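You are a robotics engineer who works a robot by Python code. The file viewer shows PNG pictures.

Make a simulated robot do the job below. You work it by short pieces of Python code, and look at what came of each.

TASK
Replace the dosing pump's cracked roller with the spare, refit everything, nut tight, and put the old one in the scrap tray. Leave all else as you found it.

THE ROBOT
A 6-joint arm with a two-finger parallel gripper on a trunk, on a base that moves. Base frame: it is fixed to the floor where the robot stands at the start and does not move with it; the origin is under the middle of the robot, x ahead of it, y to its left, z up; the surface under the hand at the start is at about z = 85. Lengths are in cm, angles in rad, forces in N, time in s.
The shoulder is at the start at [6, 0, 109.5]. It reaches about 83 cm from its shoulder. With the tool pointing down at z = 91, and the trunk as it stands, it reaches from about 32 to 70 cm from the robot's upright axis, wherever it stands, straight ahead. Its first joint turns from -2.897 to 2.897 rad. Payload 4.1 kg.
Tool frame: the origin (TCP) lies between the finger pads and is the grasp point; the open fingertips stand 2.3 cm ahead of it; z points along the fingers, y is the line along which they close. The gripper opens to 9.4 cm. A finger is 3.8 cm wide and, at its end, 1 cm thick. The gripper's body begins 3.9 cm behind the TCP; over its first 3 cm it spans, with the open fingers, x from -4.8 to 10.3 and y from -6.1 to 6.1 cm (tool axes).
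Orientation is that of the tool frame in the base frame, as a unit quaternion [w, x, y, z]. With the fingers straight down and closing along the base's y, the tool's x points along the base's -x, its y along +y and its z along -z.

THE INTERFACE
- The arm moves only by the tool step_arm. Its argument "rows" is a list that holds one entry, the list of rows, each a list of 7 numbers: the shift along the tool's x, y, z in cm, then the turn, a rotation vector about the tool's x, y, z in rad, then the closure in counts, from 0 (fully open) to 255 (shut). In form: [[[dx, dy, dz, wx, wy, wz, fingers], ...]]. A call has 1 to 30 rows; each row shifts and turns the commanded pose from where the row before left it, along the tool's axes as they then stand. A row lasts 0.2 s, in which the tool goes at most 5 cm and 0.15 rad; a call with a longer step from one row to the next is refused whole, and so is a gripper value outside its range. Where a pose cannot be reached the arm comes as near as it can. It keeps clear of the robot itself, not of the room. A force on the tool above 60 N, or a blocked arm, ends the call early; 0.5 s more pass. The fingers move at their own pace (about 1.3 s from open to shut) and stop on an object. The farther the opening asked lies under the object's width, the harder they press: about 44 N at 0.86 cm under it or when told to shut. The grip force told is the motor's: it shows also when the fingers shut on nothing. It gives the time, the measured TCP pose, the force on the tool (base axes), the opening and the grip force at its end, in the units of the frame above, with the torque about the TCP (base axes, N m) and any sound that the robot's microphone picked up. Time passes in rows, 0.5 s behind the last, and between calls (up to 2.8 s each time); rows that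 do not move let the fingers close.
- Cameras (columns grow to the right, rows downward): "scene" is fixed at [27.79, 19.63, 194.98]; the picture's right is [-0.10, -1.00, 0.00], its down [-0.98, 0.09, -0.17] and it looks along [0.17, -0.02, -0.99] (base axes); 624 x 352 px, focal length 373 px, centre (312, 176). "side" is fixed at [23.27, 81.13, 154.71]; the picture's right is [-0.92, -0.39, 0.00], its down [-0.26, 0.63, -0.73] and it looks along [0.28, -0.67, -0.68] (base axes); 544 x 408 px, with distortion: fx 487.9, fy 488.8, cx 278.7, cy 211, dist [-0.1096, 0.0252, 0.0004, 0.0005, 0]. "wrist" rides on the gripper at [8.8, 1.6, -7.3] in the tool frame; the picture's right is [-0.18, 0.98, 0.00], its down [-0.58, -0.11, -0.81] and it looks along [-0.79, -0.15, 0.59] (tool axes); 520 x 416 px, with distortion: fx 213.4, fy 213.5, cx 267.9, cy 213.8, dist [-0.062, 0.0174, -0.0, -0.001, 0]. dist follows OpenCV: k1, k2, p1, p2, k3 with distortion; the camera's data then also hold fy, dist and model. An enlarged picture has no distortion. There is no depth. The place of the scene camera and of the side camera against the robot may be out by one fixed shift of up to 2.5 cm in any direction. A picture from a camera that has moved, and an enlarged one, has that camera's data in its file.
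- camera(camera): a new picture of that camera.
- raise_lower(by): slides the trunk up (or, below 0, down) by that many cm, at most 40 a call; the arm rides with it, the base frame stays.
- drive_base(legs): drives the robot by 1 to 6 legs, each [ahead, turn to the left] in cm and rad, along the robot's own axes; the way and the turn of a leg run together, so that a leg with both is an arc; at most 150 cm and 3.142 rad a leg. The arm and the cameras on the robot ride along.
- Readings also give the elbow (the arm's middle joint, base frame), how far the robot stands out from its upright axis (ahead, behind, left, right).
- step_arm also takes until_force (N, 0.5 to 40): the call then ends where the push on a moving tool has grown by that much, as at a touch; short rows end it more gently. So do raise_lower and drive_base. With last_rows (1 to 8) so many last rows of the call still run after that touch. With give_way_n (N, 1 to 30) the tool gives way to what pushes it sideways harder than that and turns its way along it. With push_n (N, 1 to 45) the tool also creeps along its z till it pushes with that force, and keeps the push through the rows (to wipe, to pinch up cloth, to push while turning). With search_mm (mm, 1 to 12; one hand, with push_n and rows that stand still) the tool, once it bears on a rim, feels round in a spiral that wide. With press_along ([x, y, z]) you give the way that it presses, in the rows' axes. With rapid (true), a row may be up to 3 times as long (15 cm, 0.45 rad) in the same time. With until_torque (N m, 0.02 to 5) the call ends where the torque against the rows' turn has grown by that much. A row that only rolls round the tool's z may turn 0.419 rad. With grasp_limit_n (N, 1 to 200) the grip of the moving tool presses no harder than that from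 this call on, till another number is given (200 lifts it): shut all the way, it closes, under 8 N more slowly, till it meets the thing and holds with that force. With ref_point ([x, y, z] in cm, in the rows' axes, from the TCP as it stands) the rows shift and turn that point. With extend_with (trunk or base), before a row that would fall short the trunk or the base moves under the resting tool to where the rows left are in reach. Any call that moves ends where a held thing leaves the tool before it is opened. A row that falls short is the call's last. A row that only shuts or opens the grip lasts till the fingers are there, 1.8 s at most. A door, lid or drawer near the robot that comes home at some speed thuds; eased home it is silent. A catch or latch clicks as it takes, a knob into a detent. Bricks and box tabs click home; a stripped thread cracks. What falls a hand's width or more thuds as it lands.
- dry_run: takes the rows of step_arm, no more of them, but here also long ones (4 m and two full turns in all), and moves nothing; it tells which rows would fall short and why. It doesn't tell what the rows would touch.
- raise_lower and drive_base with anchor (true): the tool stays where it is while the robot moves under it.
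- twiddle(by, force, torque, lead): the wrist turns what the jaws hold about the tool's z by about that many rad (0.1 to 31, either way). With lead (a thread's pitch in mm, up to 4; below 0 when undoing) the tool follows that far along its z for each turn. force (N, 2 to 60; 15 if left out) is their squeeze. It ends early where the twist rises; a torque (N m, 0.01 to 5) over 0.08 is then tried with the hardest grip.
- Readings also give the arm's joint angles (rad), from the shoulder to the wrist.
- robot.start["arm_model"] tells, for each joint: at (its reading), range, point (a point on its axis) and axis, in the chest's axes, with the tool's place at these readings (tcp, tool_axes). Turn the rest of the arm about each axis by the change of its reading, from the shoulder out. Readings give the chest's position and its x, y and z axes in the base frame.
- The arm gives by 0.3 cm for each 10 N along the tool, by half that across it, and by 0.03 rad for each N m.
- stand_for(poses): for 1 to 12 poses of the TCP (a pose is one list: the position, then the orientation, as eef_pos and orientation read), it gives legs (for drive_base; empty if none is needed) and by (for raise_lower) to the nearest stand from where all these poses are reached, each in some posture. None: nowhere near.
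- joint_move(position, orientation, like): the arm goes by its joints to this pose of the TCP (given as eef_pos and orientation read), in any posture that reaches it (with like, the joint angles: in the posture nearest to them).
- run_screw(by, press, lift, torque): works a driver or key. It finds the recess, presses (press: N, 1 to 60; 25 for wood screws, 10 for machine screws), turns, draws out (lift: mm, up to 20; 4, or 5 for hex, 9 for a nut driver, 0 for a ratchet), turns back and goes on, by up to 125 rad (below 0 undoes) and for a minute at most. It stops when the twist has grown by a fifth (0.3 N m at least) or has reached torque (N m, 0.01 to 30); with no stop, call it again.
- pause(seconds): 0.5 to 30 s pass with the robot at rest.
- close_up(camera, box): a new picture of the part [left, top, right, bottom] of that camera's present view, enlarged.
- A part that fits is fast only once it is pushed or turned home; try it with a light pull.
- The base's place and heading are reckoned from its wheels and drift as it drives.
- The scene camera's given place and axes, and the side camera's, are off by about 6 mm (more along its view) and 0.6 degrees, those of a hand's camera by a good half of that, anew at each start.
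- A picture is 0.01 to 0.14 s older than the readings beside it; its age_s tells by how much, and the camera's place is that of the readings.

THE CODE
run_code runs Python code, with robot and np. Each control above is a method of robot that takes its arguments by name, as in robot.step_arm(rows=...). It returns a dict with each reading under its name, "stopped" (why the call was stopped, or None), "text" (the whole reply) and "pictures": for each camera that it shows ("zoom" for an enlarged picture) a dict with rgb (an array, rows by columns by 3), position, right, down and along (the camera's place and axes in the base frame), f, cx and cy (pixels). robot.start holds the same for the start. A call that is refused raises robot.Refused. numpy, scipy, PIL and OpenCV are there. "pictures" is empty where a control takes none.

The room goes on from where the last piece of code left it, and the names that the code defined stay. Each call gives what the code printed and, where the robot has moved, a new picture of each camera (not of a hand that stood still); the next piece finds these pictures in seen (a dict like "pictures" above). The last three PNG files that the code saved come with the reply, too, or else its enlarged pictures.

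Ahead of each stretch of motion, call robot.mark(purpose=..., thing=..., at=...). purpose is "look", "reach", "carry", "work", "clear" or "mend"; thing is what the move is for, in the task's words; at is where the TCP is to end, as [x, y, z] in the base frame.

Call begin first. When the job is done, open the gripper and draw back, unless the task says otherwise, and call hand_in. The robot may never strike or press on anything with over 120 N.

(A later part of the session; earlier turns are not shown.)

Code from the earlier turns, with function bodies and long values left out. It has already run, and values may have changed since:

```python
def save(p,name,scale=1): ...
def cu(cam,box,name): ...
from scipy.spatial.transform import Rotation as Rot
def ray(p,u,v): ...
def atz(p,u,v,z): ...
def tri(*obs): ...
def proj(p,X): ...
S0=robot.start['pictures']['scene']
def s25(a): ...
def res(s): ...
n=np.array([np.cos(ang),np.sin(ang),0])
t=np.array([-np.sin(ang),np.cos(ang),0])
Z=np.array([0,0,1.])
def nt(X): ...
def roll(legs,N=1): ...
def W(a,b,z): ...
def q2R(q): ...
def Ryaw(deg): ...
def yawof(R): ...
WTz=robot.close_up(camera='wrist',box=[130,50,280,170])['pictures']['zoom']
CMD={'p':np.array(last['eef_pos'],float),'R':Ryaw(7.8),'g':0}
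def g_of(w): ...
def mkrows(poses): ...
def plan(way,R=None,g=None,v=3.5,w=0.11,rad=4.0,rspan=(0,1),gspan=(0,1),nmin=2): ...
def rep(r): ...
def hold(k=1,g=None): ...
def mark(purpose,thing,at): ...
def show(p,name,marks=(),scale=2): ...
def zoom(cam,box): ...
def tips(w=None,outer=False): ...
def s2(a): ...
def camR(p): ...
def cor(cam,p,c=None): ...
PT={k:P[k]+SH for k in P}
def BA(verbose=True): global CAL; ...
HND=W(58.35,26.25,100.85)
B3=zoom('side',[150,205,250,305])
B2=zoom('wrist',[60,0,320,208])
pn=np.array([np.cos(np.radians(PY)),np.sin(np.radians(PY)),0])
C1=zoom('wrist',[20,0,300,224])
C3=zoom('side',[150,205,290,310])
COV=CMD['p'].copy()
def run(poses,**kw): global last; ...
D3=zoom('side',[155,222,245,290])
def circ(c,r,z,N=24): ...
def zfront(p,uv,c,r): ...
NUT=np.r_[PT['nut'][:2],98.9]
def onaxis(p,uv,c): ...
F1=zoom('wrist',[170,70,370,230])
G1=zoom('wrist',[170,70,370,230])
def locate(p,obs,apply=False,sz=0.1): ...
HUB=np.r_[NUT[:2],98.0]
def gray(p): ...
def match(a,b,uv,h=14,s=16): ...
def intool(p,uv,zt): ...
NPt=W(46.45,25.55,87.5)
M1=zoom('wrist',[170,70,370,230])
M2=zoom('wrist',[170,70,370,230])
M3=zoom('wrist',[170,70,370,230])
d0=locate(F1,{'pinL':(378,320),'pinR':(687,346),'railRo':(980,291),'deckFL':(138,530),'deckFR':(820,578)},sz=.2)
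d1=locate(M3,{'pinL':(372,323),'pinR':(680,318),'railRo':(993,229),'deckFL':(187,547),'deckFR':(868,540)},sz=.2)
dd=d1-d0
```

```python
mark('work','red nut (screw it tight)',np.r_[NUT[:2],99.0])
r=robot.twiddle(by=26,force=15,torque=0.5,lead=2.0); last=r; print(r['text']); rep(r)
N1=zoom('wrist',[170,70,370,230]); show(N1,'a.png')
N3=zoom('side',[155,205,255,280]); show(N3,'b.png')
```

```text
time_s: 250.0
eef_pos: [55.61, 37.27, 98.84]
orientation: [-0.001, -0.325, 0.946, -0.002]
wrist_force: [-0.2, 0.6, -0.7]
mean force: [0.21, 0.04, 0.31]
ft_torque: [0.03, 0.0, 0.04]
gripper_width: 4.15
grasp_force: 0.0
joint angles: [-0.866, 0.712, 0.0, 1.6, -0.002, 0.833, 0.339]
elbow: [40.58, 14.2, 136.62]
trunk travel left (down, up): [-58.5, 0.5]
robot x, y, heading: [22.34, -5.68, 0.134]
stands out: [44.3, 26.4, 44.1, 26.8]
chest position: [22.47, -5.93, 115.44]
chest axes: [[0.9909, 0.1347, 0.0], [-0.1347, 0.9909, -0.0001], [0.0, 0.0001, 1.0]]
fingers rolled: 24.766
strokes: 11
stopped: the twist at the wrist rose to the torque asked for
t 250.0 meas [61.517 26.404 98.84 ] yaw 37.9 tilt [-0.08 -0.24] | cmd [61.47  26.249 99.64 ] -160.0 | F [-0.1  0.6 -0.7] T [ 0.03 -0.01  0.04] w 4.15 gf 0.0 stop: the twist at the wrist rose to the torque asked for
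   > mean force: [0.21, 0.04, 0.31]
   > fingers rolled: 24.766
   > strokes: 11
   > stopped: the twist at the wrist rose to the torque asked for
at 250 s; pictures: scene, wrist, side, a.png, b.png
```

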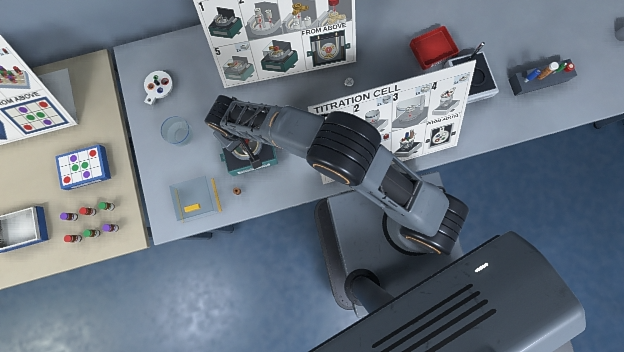

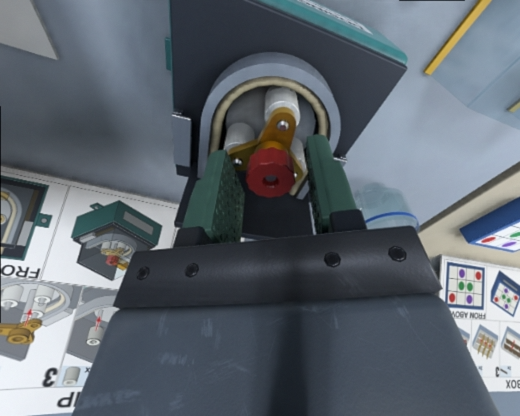

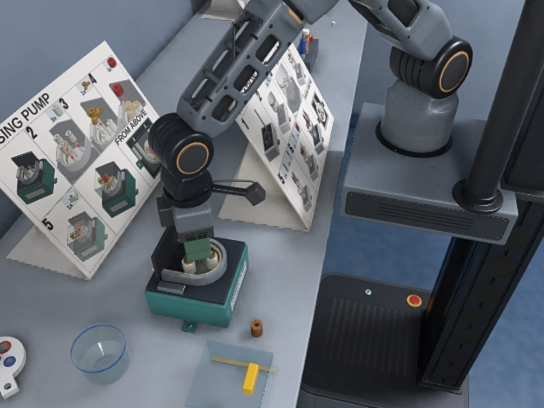

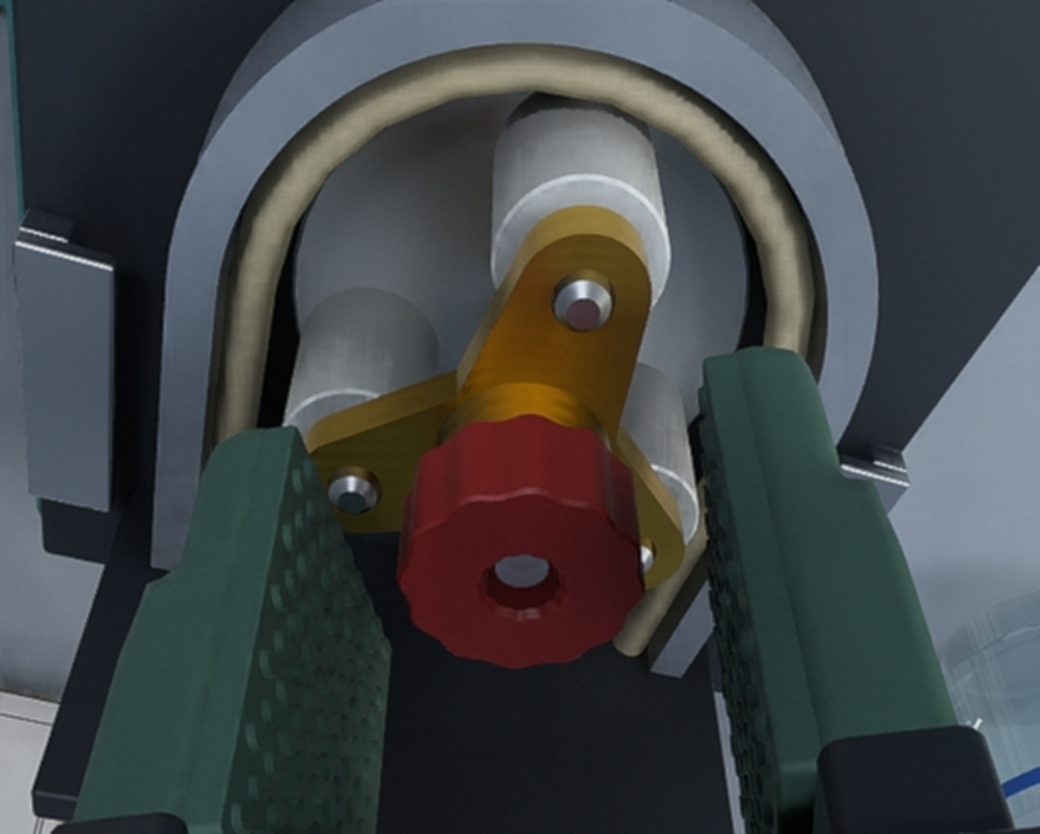

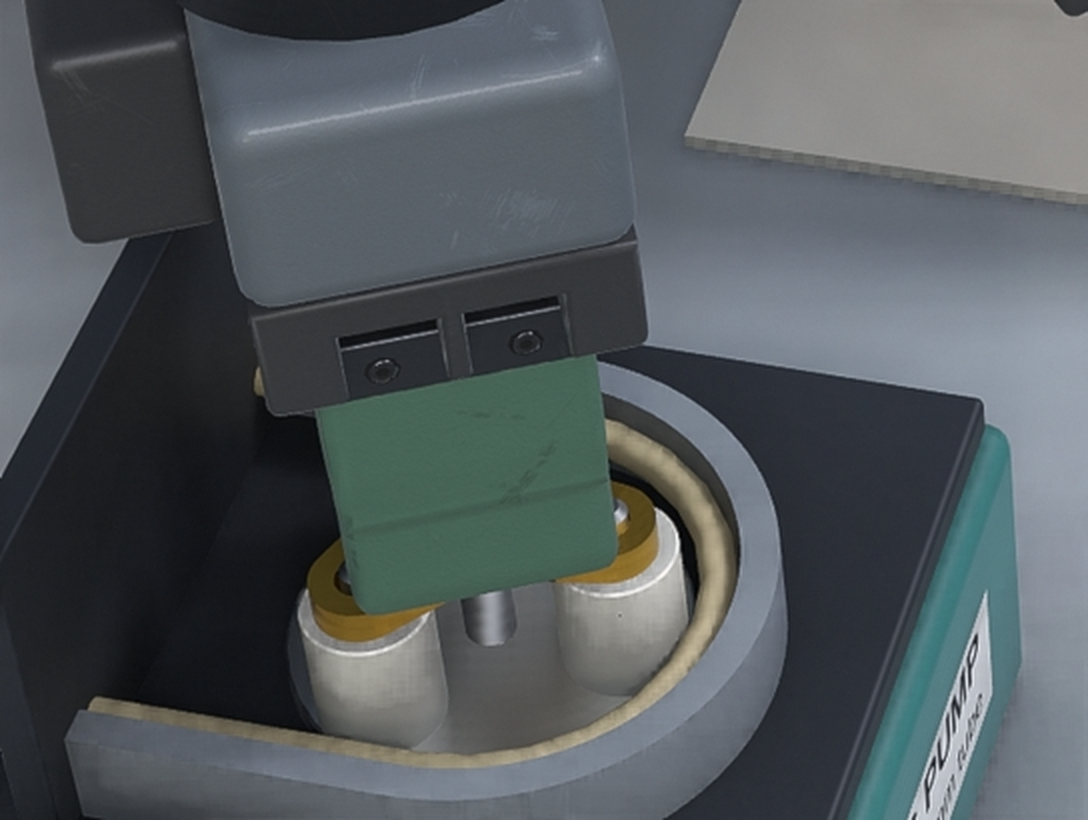

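```python
CMD['p']=W(61.49,26.3,98.84); CMD['R']=q2R(last['orientation']); CMD['g']=g_of(4.15)
N1['cmd']=(CMD['p'].copy(),Ryaw(37.9))
locate(N1,{'pinF':(583,313),'pinR':(352,501),'shaft':(522,571),'railRo':(15,243),'raceL':(681,675)},True,sz=.2)
h=onaxis(cor('wrist',N1),(523,589),PT['nut']); print('nut top',h,'start',PT['nut'][2])
if abs(h[2]-PT['nut'][2])<0.08:
    mark('reach',"pump cover's handle",COV)
    r=run(plan([np.r_[CMD['p'][:2],104],np.r_[COV[:2],103],np.r_[COV[:2],96.6]],R=Ryaw(100.3),g=g_of(3.2),v=3,rad=[2.5,4],rspan=(.12,.9),gspan=(.3,.7),w=.14))
    O1=zoom('wrist',[150,60,390,252]); dcv=COV-HND
    show(cor('wrist',O1),'a.png',[PT[k]+dcv for k in('hBL','hBR','hFL','hFR','covFL','covFR')])
    D6=zoom('side',[155,222,245,290]); show(D6,'b.png'); show(zoom('scene',[195,113,299,172]),'c.png')
    print(match(D3,D6,(505,227),h=20))
```

```text
tool is off its command by [ 0.006 -0.02   0.024] res [ 0.3  0.5 -1.  -0.6  0.8 -0.4  0.1  0.2 -0.4  0.5]
nut top [61.472 26.241 97.648] start 97.65687468959655
t 253.1 meas [47.844 44.997 96.76 ] yaw 100.5 tilt [-0.06  0.25] | cmd [48.  45.  96.6] 100.3 | F [ 0.6 -0.6  0.9] T [ 0.    0.02 -0.03] w 3.36 gf 0.0 stop: None
   > joints allow a turn about the tool's z of: [3.316, -2.618]
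((505, 227), 0.98)
at 253 s; pictures: scene, wrist, side, a.png, b.png, c.png
```

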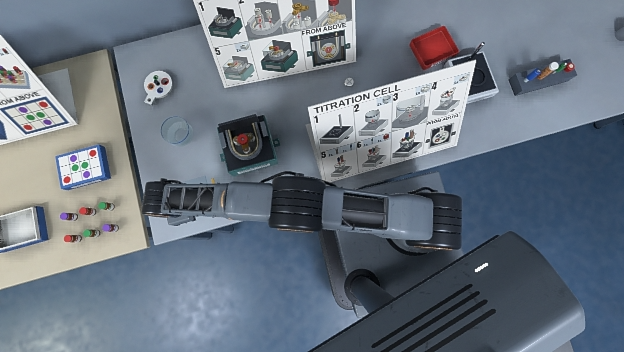

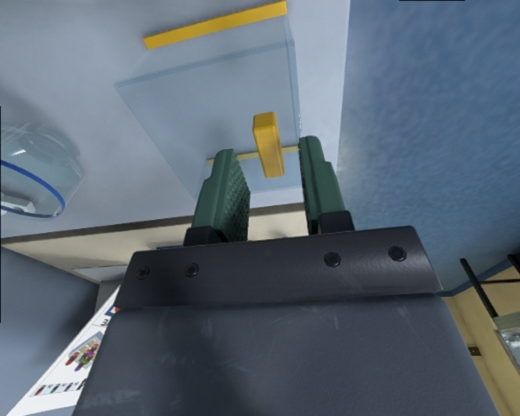

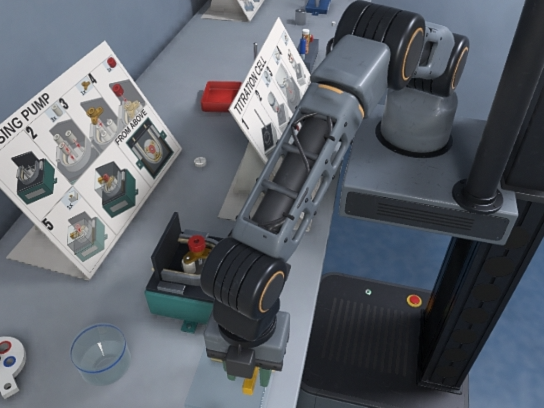

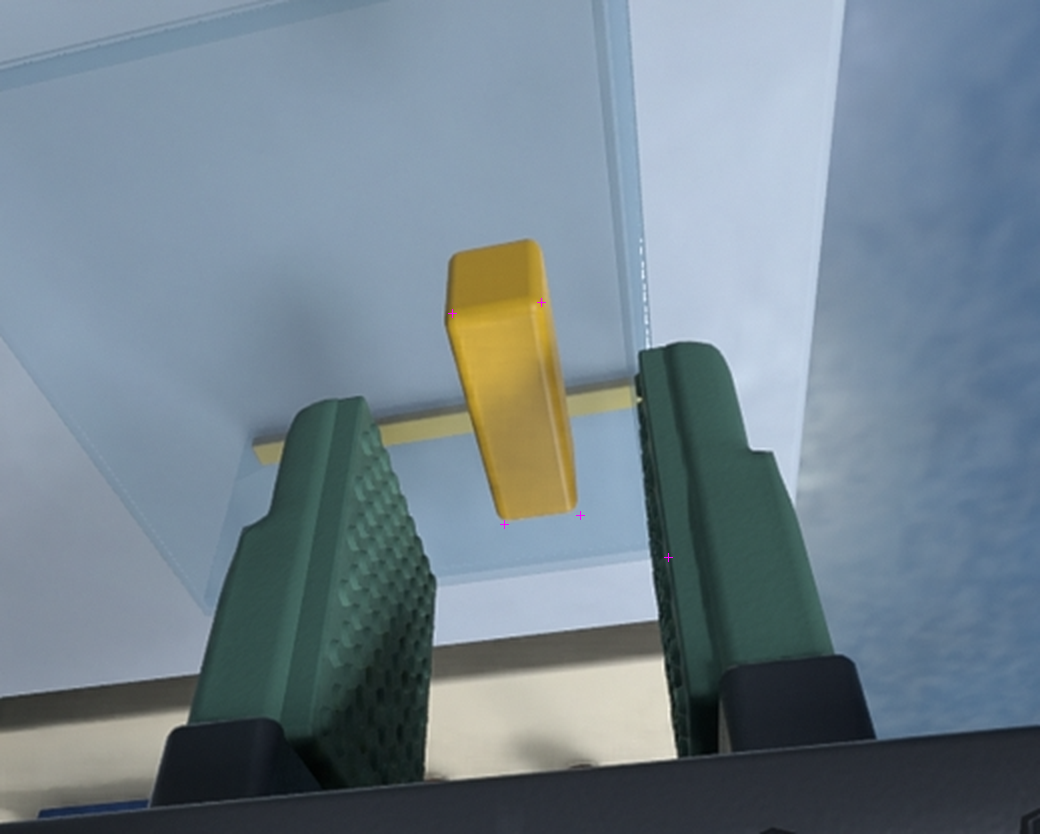

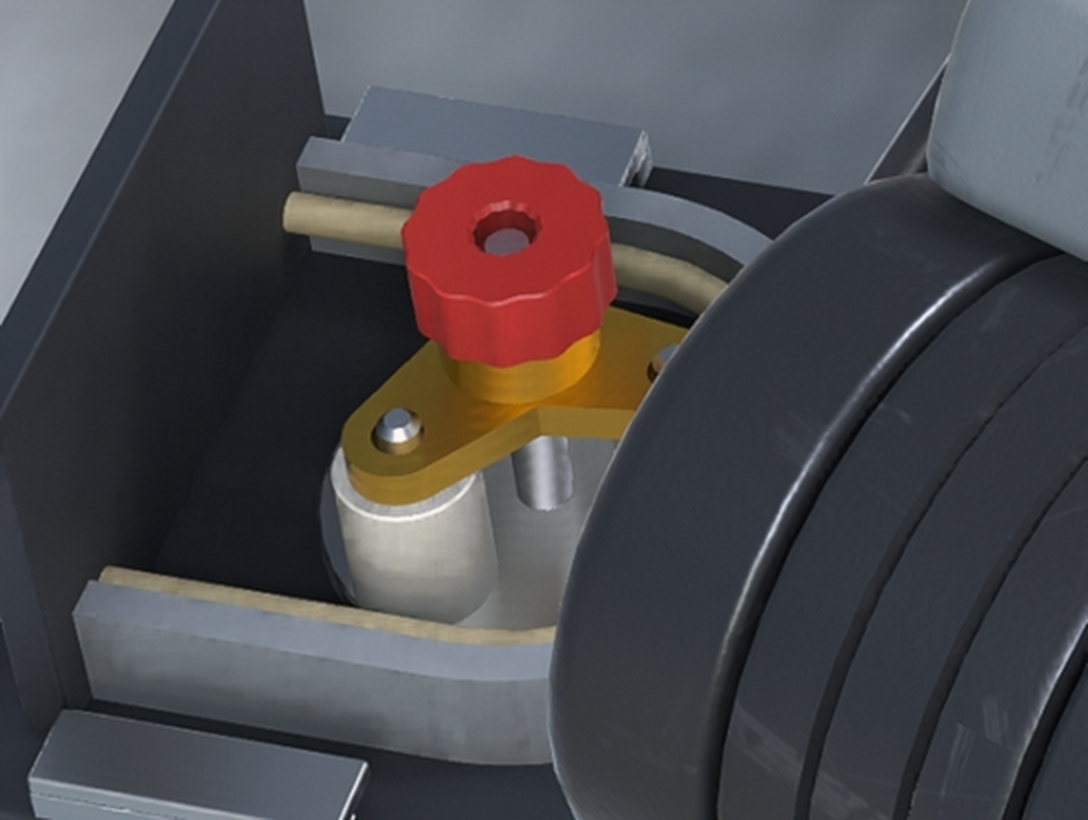

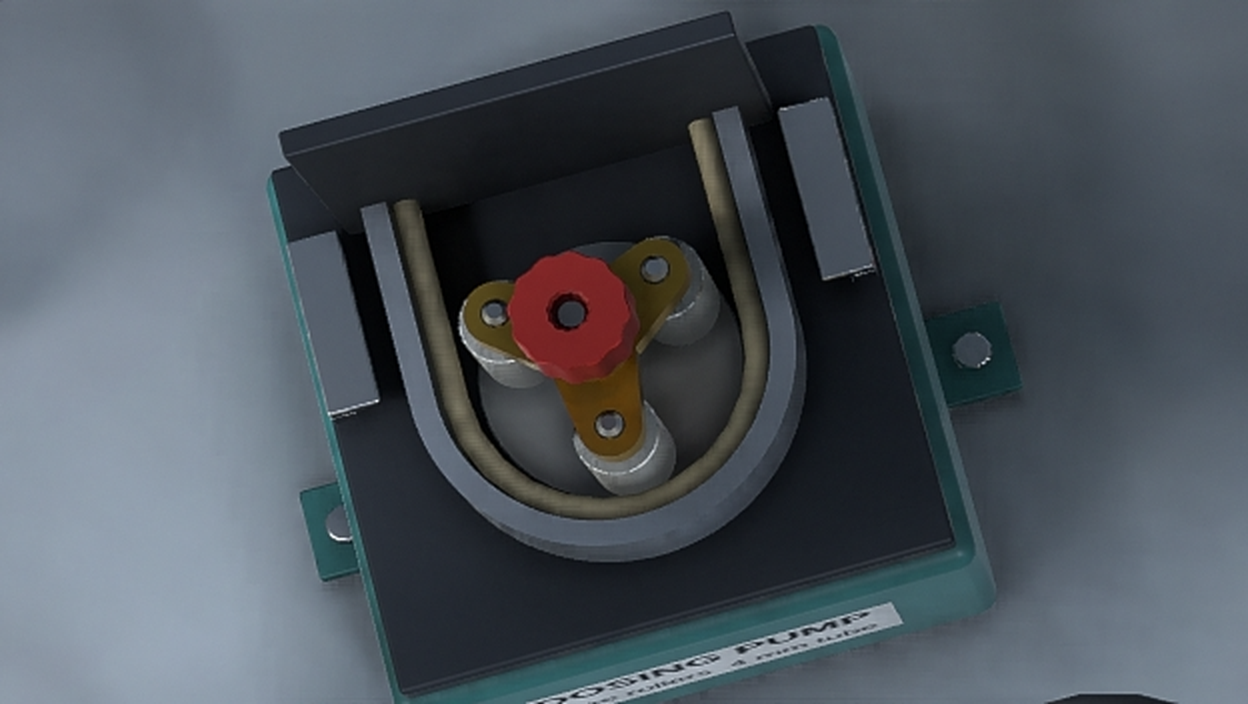

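```python
r=run(plan([COV+0.03*n],g=g_of(2.6),v=.8))
r=run(hold(2,255),grasp_limit_n=35)
O2=zoom('wrist',[20,0,300,224])
print([match(C1,O2,uv,h=10) for uv in [(410,196),(1000,42),(950,530),(922,775)]])
MOUTH=HND-5.8*pn
mark('carry','pump cover (back to its rails)',MOUTH)
r=run(plan([W(48,45,103),W(48,26.33,103),MOUTH-1.5*pn+0.5*Z,MOUTH+0.15*Z],v=2.2,rad=[4,2,.7]))
O3=zoom('wrist',[20,0,300,224]); show(O3,'a.png')
O4=zoom('side',[150,205,290,310]); show(O4,'b.png')
ref={'pinR':(398,528),'pinF':(611,584),'nut':(480,672),'deckFR':(686,48),'raceR':(153,382)}
new={k:match(C1,O3,uv,h=10) for k,uv in ref.items()}; print(new)
d0=locate(C1,ref,sz=.2); d1=locate(O3,{k:v[0] for k,v in new.items()},sz=.2); print(nt(d1-d0))
print([match(C1,O3,uv,h=10) for uv in [(410,196),(1000,42),(950,530),(922,775)]])
print([match(C3,O4,uv,h=10) for uv in [(342,665),(820,745),(935,345),(750,385)]])
```

```text
t 254.7 meas [47.946 44.947 93.98 ] yaw 100.3 tilt [-0.13  0.34] | cmd [48.03 45.   93.9 ] 100.3 | F [0.5 0.8 0.2] T [ 0.02 -0.02 -0.03] w 2.56 gf 0.2 stop: None
   > joints allow a turn about the tool's z of: [3.316, -2.618]
t 255.9 meas [47.955 44.996 93.96 ] yaw 100.4 tilt [-0.06  0.25] | cmd [48.03 45.   93.9 ] 100.3 | F [-0.4  0.7  0.8] T [-0.06 -0.18  0.05] w 1.33 gf 34.2 stop: None
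   > mean force: [-0.15, -0.23, 0.31]
   > joints allow a turn about the tool's z of: [3.316, -2.618]
[((420, 195), 0.67), ((998, 34), 0.63), ((950, 529), 0.91), ((922, 771), 0.98)]
t 259.5 meas [ 52.513  26.35  101.1  ] yaw 100.4 tilt [-0.06  0.25] | cmd [ 52.55  26.29 101.  ] 100.3 | F [ 0.8 -0.  -1.5] T [-0.01 -0.01  0.  ] w 1.33 gf 33.8 stop: None
   > joints allow a turn about the tool's z of: [3.491, -2.269]
{'pinR': ((395, 521), 0.98), 'pinF': ((607, 577), 0.98), 'nut': ((477, 664), 0.99), 'deckFR': ((679, 44), 0.99), 'raceR': ((152, 377), 0.99)}
tool is off its command by [ 0.035  0.017 -0.033] res [ 0.8  0.4 -0.1  0.9  0.2 -0.4 -0.8 -0.2  0.  -0.6]
tool is off its command by [-0.097  0.04   0.02 ] res [ 0.8  0.5 -0.3  1.  -0.2 -0.3  0.   0.2 -0.2 -1.3]
[-0.132  0.023  0.052]
[((410, 192), 1.0), ((999, 38), 0.98), ((951, 527), 0.91), ((922, 771), 0.98)]
[((348, 663), 0.99), ((827, 743), 0.98), ((941, 343), 0.85), ((750, 381), 1.0)]
at 260 s; pictures: scene, wrist, side, a.png, b.png
```

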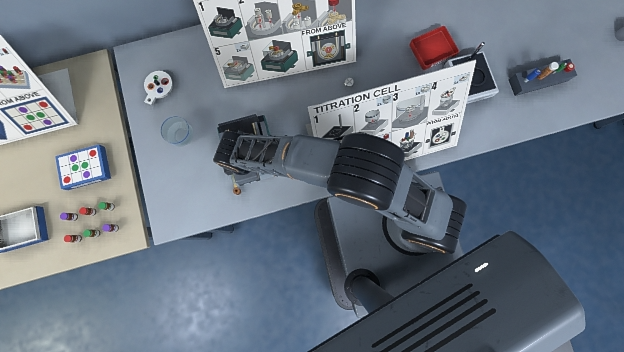

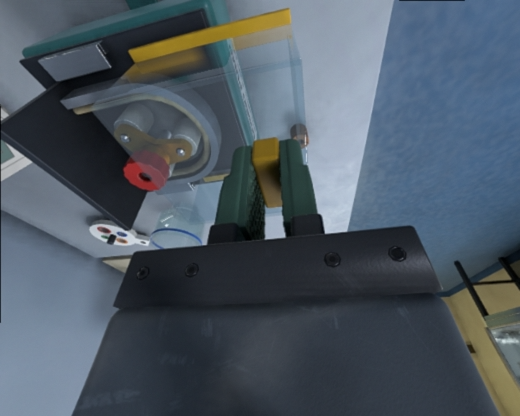

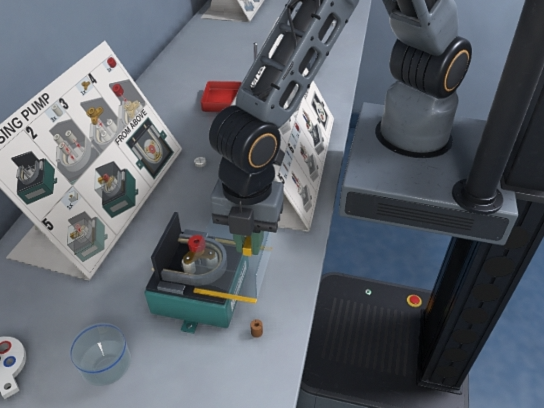

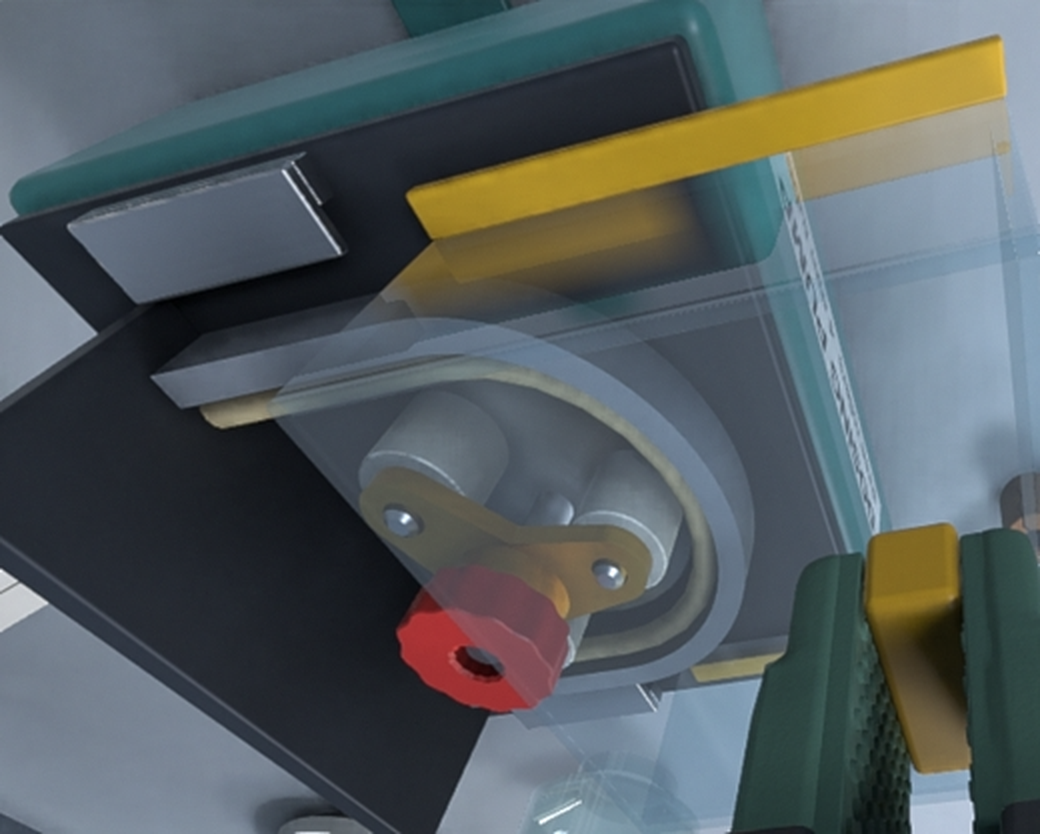

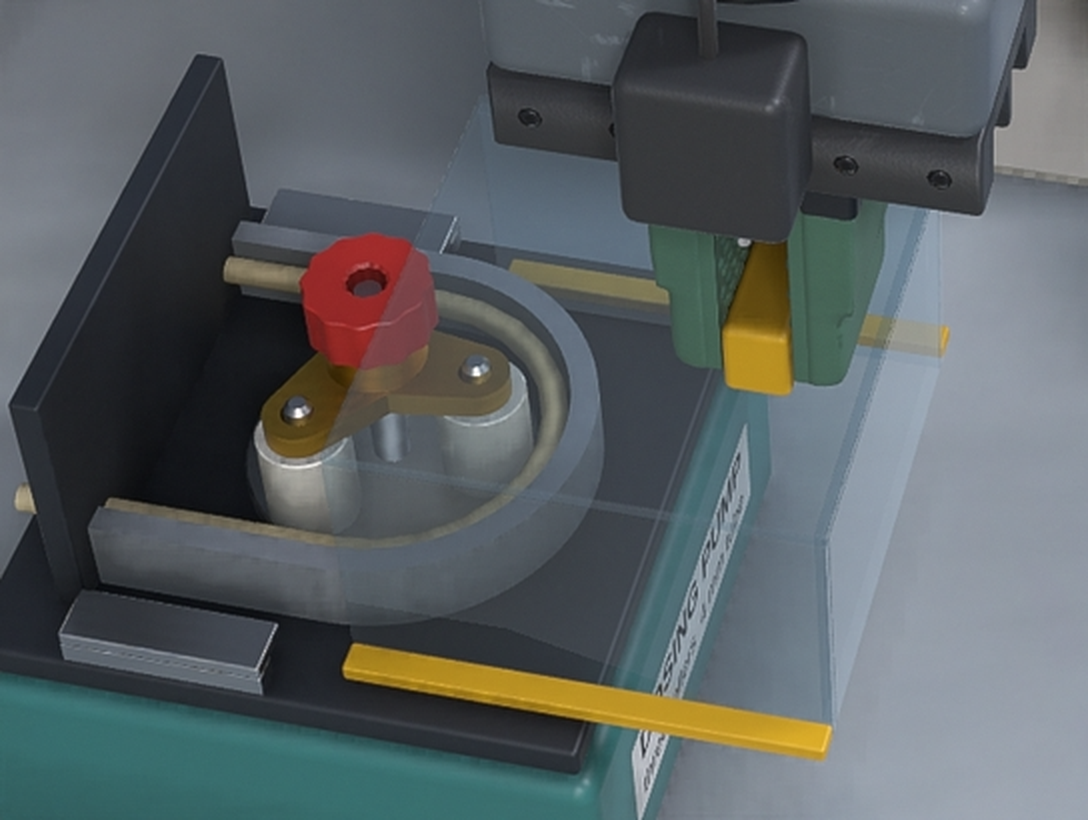

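```python
CMD['p']=CMD['p']+W(-0.13,0.0,-0.05)
mark('work','pump cover (slide it home)',HND)
r=run(plan([MOUTH+0.4*pn+0.01*Z,HND-0.6*pn+0.01*Z],v=.45,rad=.1)+[(HND+s*pn+0.01*Z,CMD['R'].copy(),255) for s in np.arange(-0.47,0.4,0.12)],until_force=12)
O5=zoom('side',[150,205,250,305]); show(O5,'a.png')
O6=zoom('wrist',[60,0,320,208]); show(O6,'b.png'); show(B2,'c.png')
print([match(B3,O5,uv,h=10) for uv in [(712,735),(695,517),(865,315),(610,355)]])
```

```text
t 264.1 meas [ 58.435  26.3   100.99 ] yaw 100.3 tilt [-0.31  0.19] | cmd [ 58.72   26.247 100.86 ] 100.3 | F [-6.9 -0.4  0.4] T [-0.01  0.08 -0.1 ] w 1.33 gf 34.2 stop: None
   > joints allow a turn about the tool's z of: [3.665, -2.269]
[((711, 735), 0.99), ((693, 517), 0.86), ((864, 314), 0.99), ((608, 355), 0.99)]
at 264 s; pictures: scene, wrist, side, a.png, b.png, c.png
```

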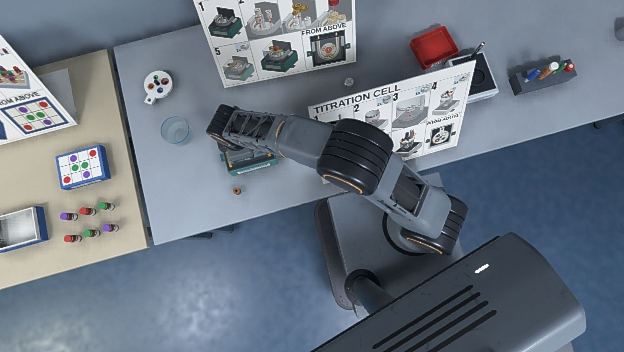

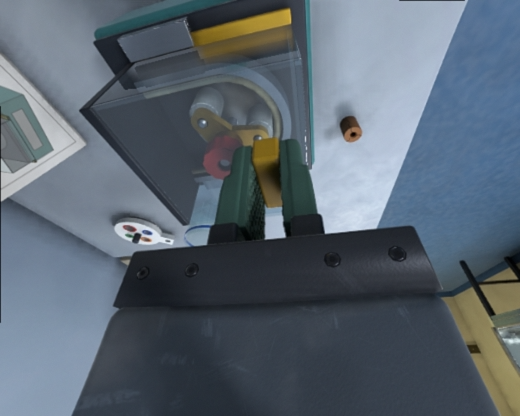

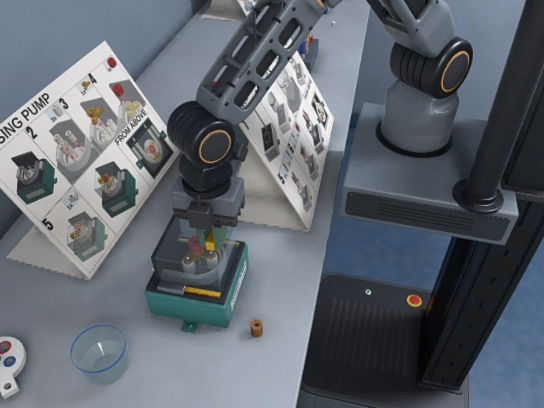

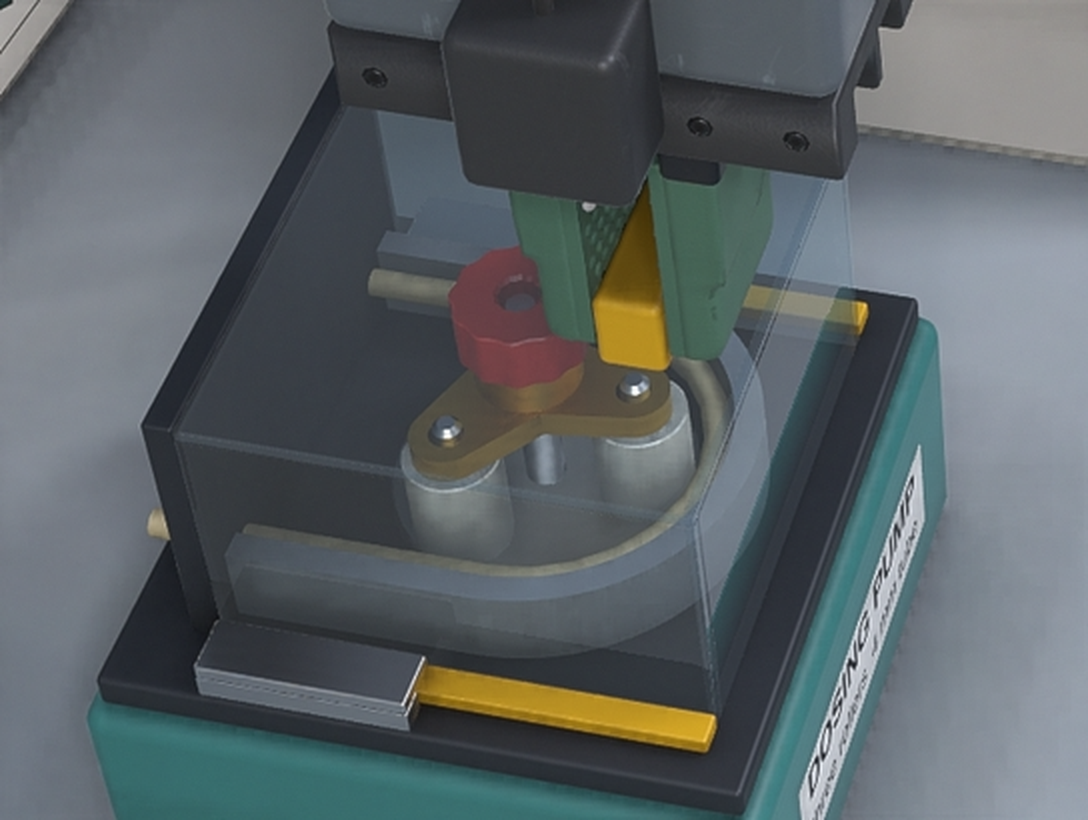

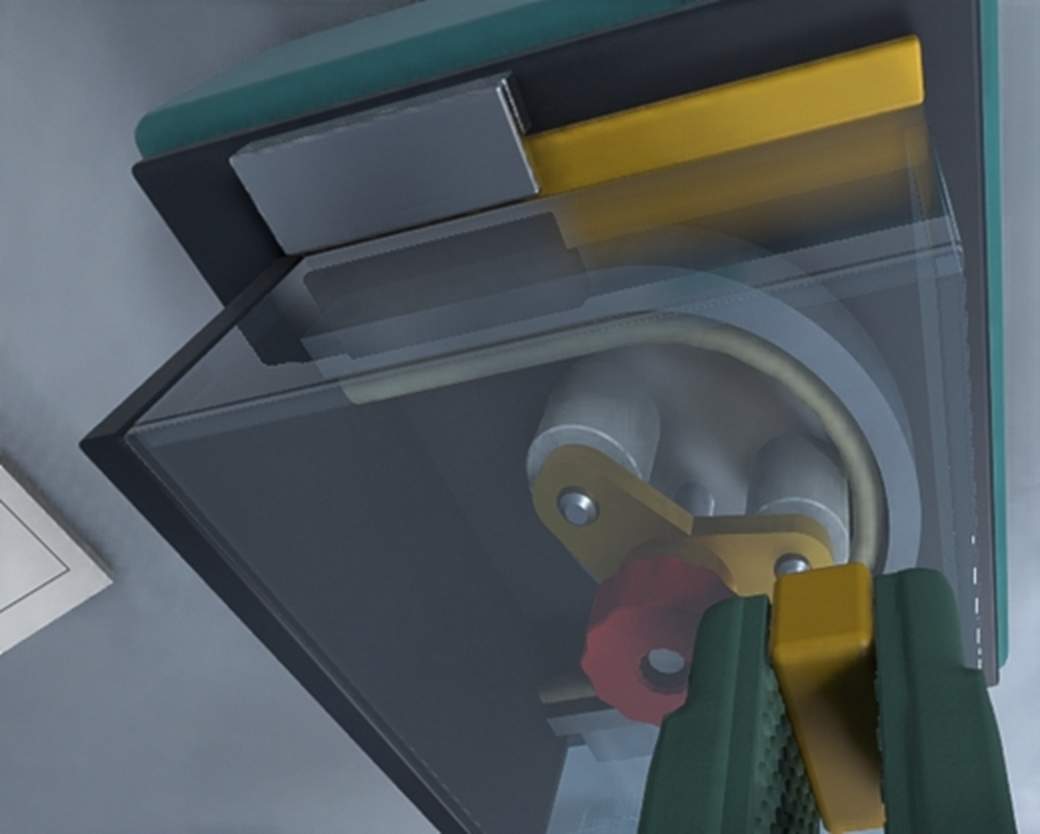

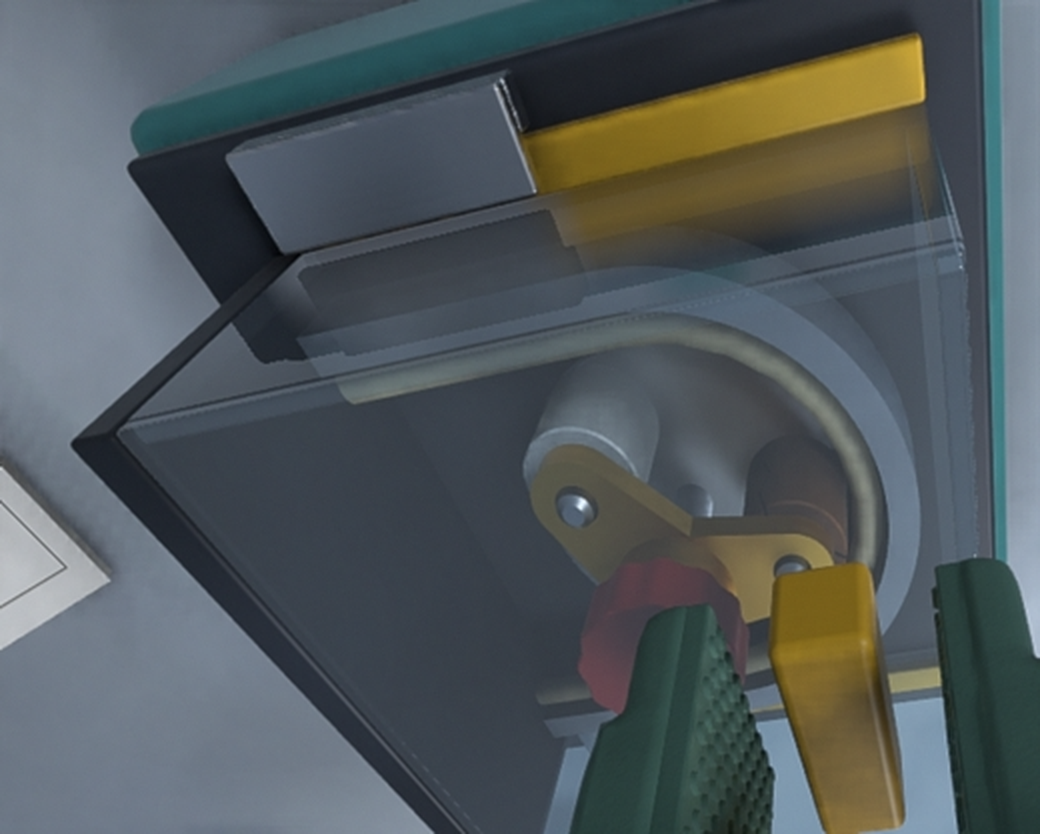

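```python
mark('clear','pump cover',HND+4*Z)
r=run([(HND+0.15*pn,CMD['R'].copy(),255),(HND+0.15*pn,CMD['R'].copy(),g_of(3.6))])
OG=W(49.8,33.05,88.6)
mark('reach','cracked roller',OG)
r=run(plan([HND+4.5*Z,W(49.3,33.05,104.5),OG+2.2*Z],R=Ryaw(10),v=2.5,rad=[2,3],rspan=(.12,.68),w=.145))
Q1=zoom('wrist',[170,70,370,230]); show(cor('wrist',Q1),'a.png',[W(50.2,33.05,87.28)])
s=cor('scene',S0); q=cor('wrist',WTz)
T1=[atz(s,*s25(uv),88) for uv in [(1148,127),(1023,105),(1112,63),(1058,168)]]; T2=[atz(q,*uv,88) for uv in [(147,212),(369,278),(238,328),(295,143)]]
print(np.array([nt(x) for x in T1]),np.array([nt(x) for x in T2]))
TR=np.mean(T1+T2,0); print('tray',nt(TR))
sh=np.array(last['chest position'])+6*np.array(last['chest axes'][0])
def armpts(tcp):
    w=tcp+17.7*Z; u=(w-sh)*[1,1,0]; d=np.linalg.norm(u); u/=d; h=w[2]-sh[2]; L1,L2=31.42,33.88; D=np.hypot(d,h)
    a=np.arctan2(h,d)+np.arccos((L1**2+D**2-L2**2)/(2*L1*D)); e=sh+L1*(np.cos(a)*u+np.sin(a)*Z)
    b=np.arctan2((e-w)[2],-(e-w)@u)+np.radians(6.1); f=w+33*(-np.cos(b)*u+np.sin(b)*Z)
    return e,f,w
edge=np.linspace(PT['tTL'],PT['tTR'],100)
def clear(tcp):
    e,f,w=armpts(tcp); return [round(float(np.linalg.norm(np.linspace(a,b,60)[:,None]-edge[None],axis=2).min()),1) for a,b in((f,w),(e,w),(sh,e))]
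for c in [(76,-36.5),(75.3,-35.5)]: print(c,clear(W(*c,88.9)),clear(W(*c,100)))
print('elbow check',armpts(CMD['p'])[0],last['elbow'])
show(zoom('side',[150,205,250,305]),'b.png')
```

```text
t 265.2 meas [ 58.527  26.354 100.99 ] yaw 100.1 tilt [-0.09 -0.07] | cmd [ 58.5    26.249 100.85 ] 100.3 | F [-0.1  0.4 -0.4] T [-0.   -0.01 -0.02] w 3.63 gf 0.1 stop: None
   > joints allow a turn about the tool's z of: [3.665, -2.269]
t 270.0 meas [49.807 33.306 90.93 ] yaw 10.1 tilt [-0.13 -0.1 ] | cmd [49.8  33.05 90.8 ] 10.0 | F [-0.6  0.1  0.4] T [0.01 0.02 0.01] w 3.63 gf 0.1 stop: None
   > joints allow a turn about the tool's z of: [1.92, -4.014]
[[ 73.009 -44.036  88.   ]
 [ 80.16  -30.176  88.   ]
 [ 82.393 -42.669  88.   ]
 [ 71.031 -31.612  88.   ]] [[ 72.813 -43.749  88.   ]
 [ 80.8   -30.972  88.   ]
 [ 82.435 -42.322  88.   ]
 [ 71.132 -32.233  88.   ]]
tray [ 76.722 -37.221  88.   ]
(76, -36.5) [8.5, 6.9, 17.9] [14.6, 13.5, 24.0]
(75.3, -35.5) [8.3, 6.9, 18.8] [14.4, 13.4, 24.7]
elbow check [ 35.983  19.516 133.211] [35.6, 19.32, 133.35]
at 270 s; pictures: scene, wrist, side, a.png, b.png
```

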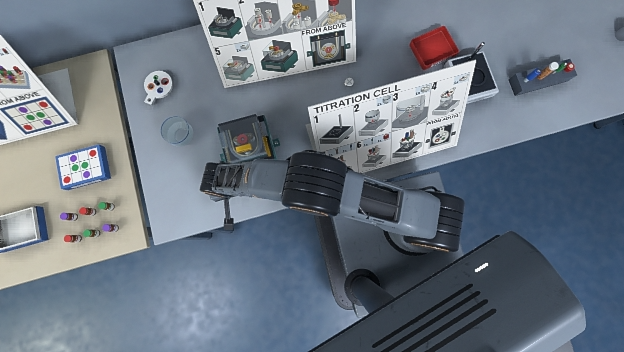

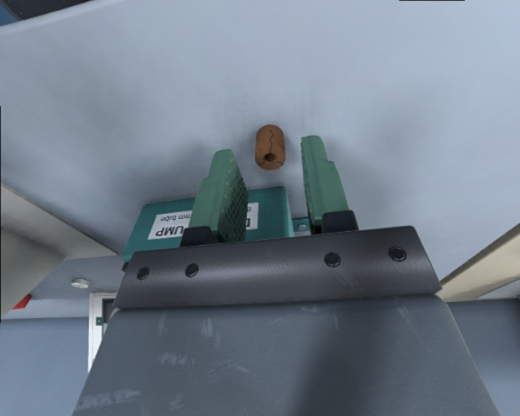

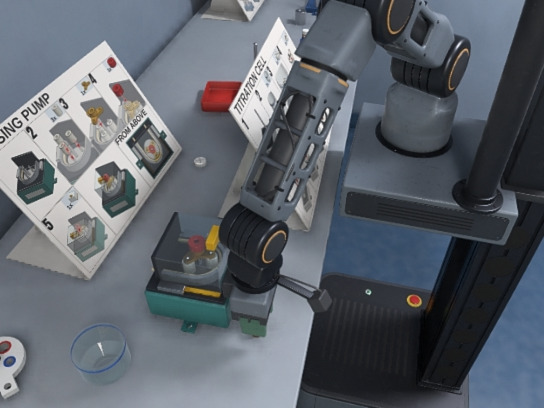

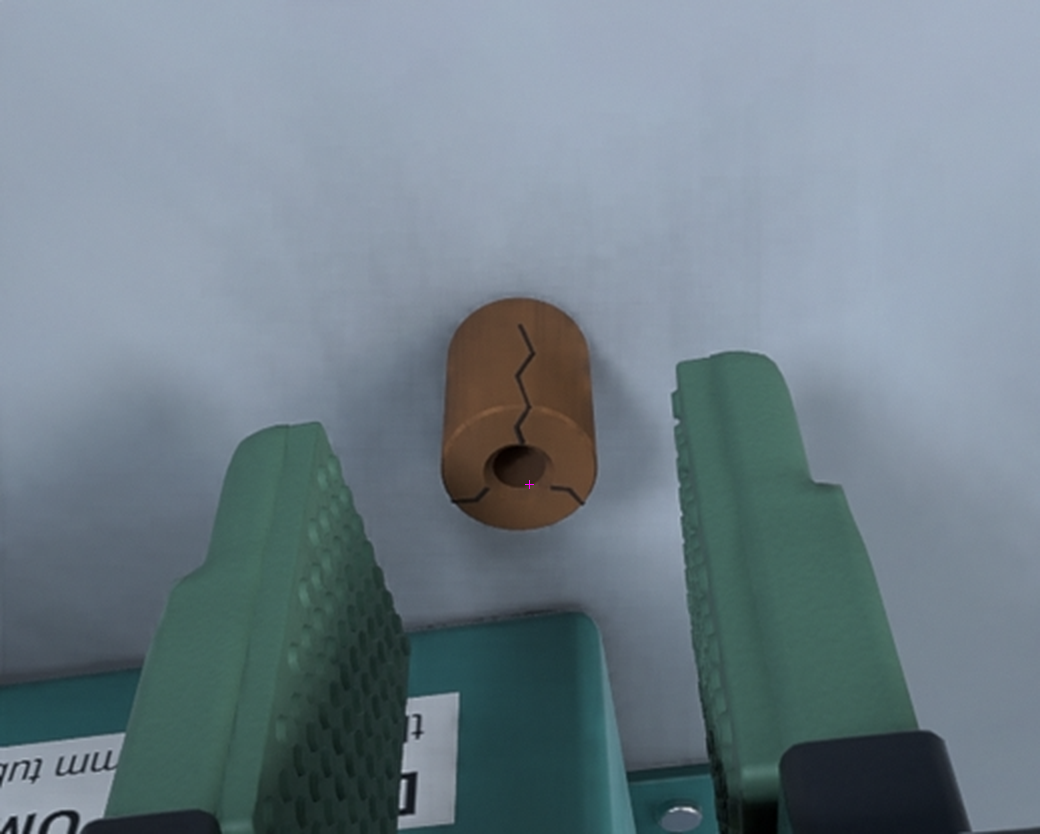

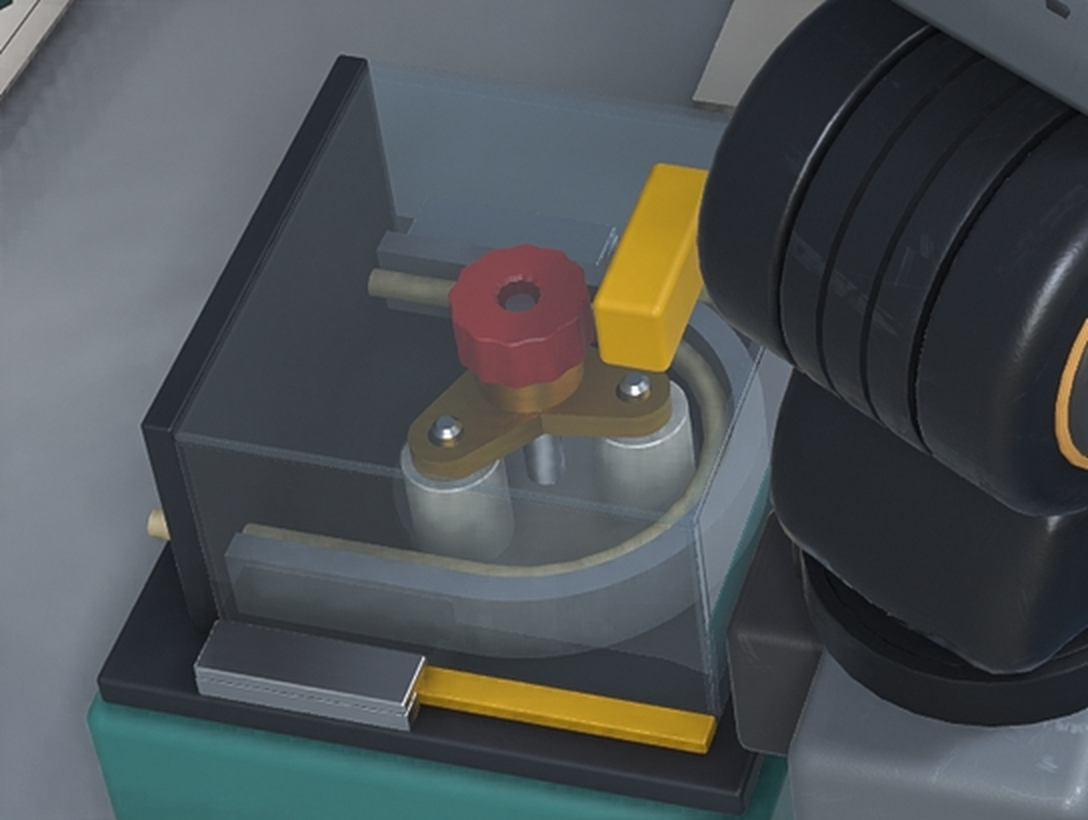

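```python
X=atz(cor('wrist',Q1),*s2((520,471)),87.2); print(nt(X))
OG=W(49.85,nt(X)[1],88.55)
r=run(plan([OG],g=g_of(3.0),v=.7))
r=run(hold(2,255),grasp_limit_n=18)
TP=W(76.6,-37,88.9)
if 1.7<r['gripper_width']<2.1:
    mark('carry','cracked roller (to the scrap tray)',TP)
    pl=plan([np.r_[OG[:2],120.5],np.r_[TP[:2],120.5],np.r_[TP[:2],95.0]],R=Ryaw(-20),v=4.3,rad=[14,10],rspan=(.3,.8))
    dr=robot.dry_run(rows=[mkrows((pl+[(TP-0.8*Z,Ryaw(-20),255)])[::-2][::-1])])['text']; print(len(pl),dr)
    if 'every row' in dr:
        if len(pl)>30: pl=plan([np.r_[OG[:2],120.5],np.r_[TP[:2],120.5],np.r_[TP[:2],95.0]],R=Ryaw(-20),v=4.6,rad=[14,10],rspan=(.3,.8)); print(len(pl))
        r=run(pl)
        R1=zoom('wrist',[110,0,430,256]); show(cor('wrist',R1),'a.png',T1+T2+[np.r_[TP[:2],85.2]])
        show(zoom('side',[180,0,340,120]),'b.png')
```

```text
[50.033 32.954 87.2  ]
t 271.5 meas [49.914 33.012 88.78 ] yaw 10.1 tilt [-0.13 -0.1 ] | cmd [49.85  32.954 88.55 ] 10.0 | F [-0.2  0.2  0.1] T [-0.01  0.03  0.02] w 3.04 gf 0.1 stop: None
   > joints allow a turn about the tool's z of: [1.92, -4.014]
t 272.9 meas [49.897 33.137 88.71 ] yaw 10.1 tilt [-0.14 -0.22] | cmd [49.85  32.954 88.55 ] 10.0 | F [-0.4  0.7  0.2] T [-0.04 -0.02  0.  ] w 1.9 gf 15.6 stop: None
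   > mean force: [0.04, -0.03, 0.16]
   > joints allow a turn about the tool's z of: [1.92, -4.014]
31 every row is in reach
29
t 279.2 meas [ 76.573 -36.987  95.05 ] yaw -19.8 tilt [0.08 0.21] | cmd [ 76.6 -37.   95. ] -20.0 | F [-0.   0.9 -0.6] T [ 0.01 -0.02  0.  ] w 1.9 gf 14.6 stop: None
   > joints allow a turn about the tool's z of: [2.967, -2.967]
at 279 s; pictures: scene, wrist, side, a.png, b.png
```

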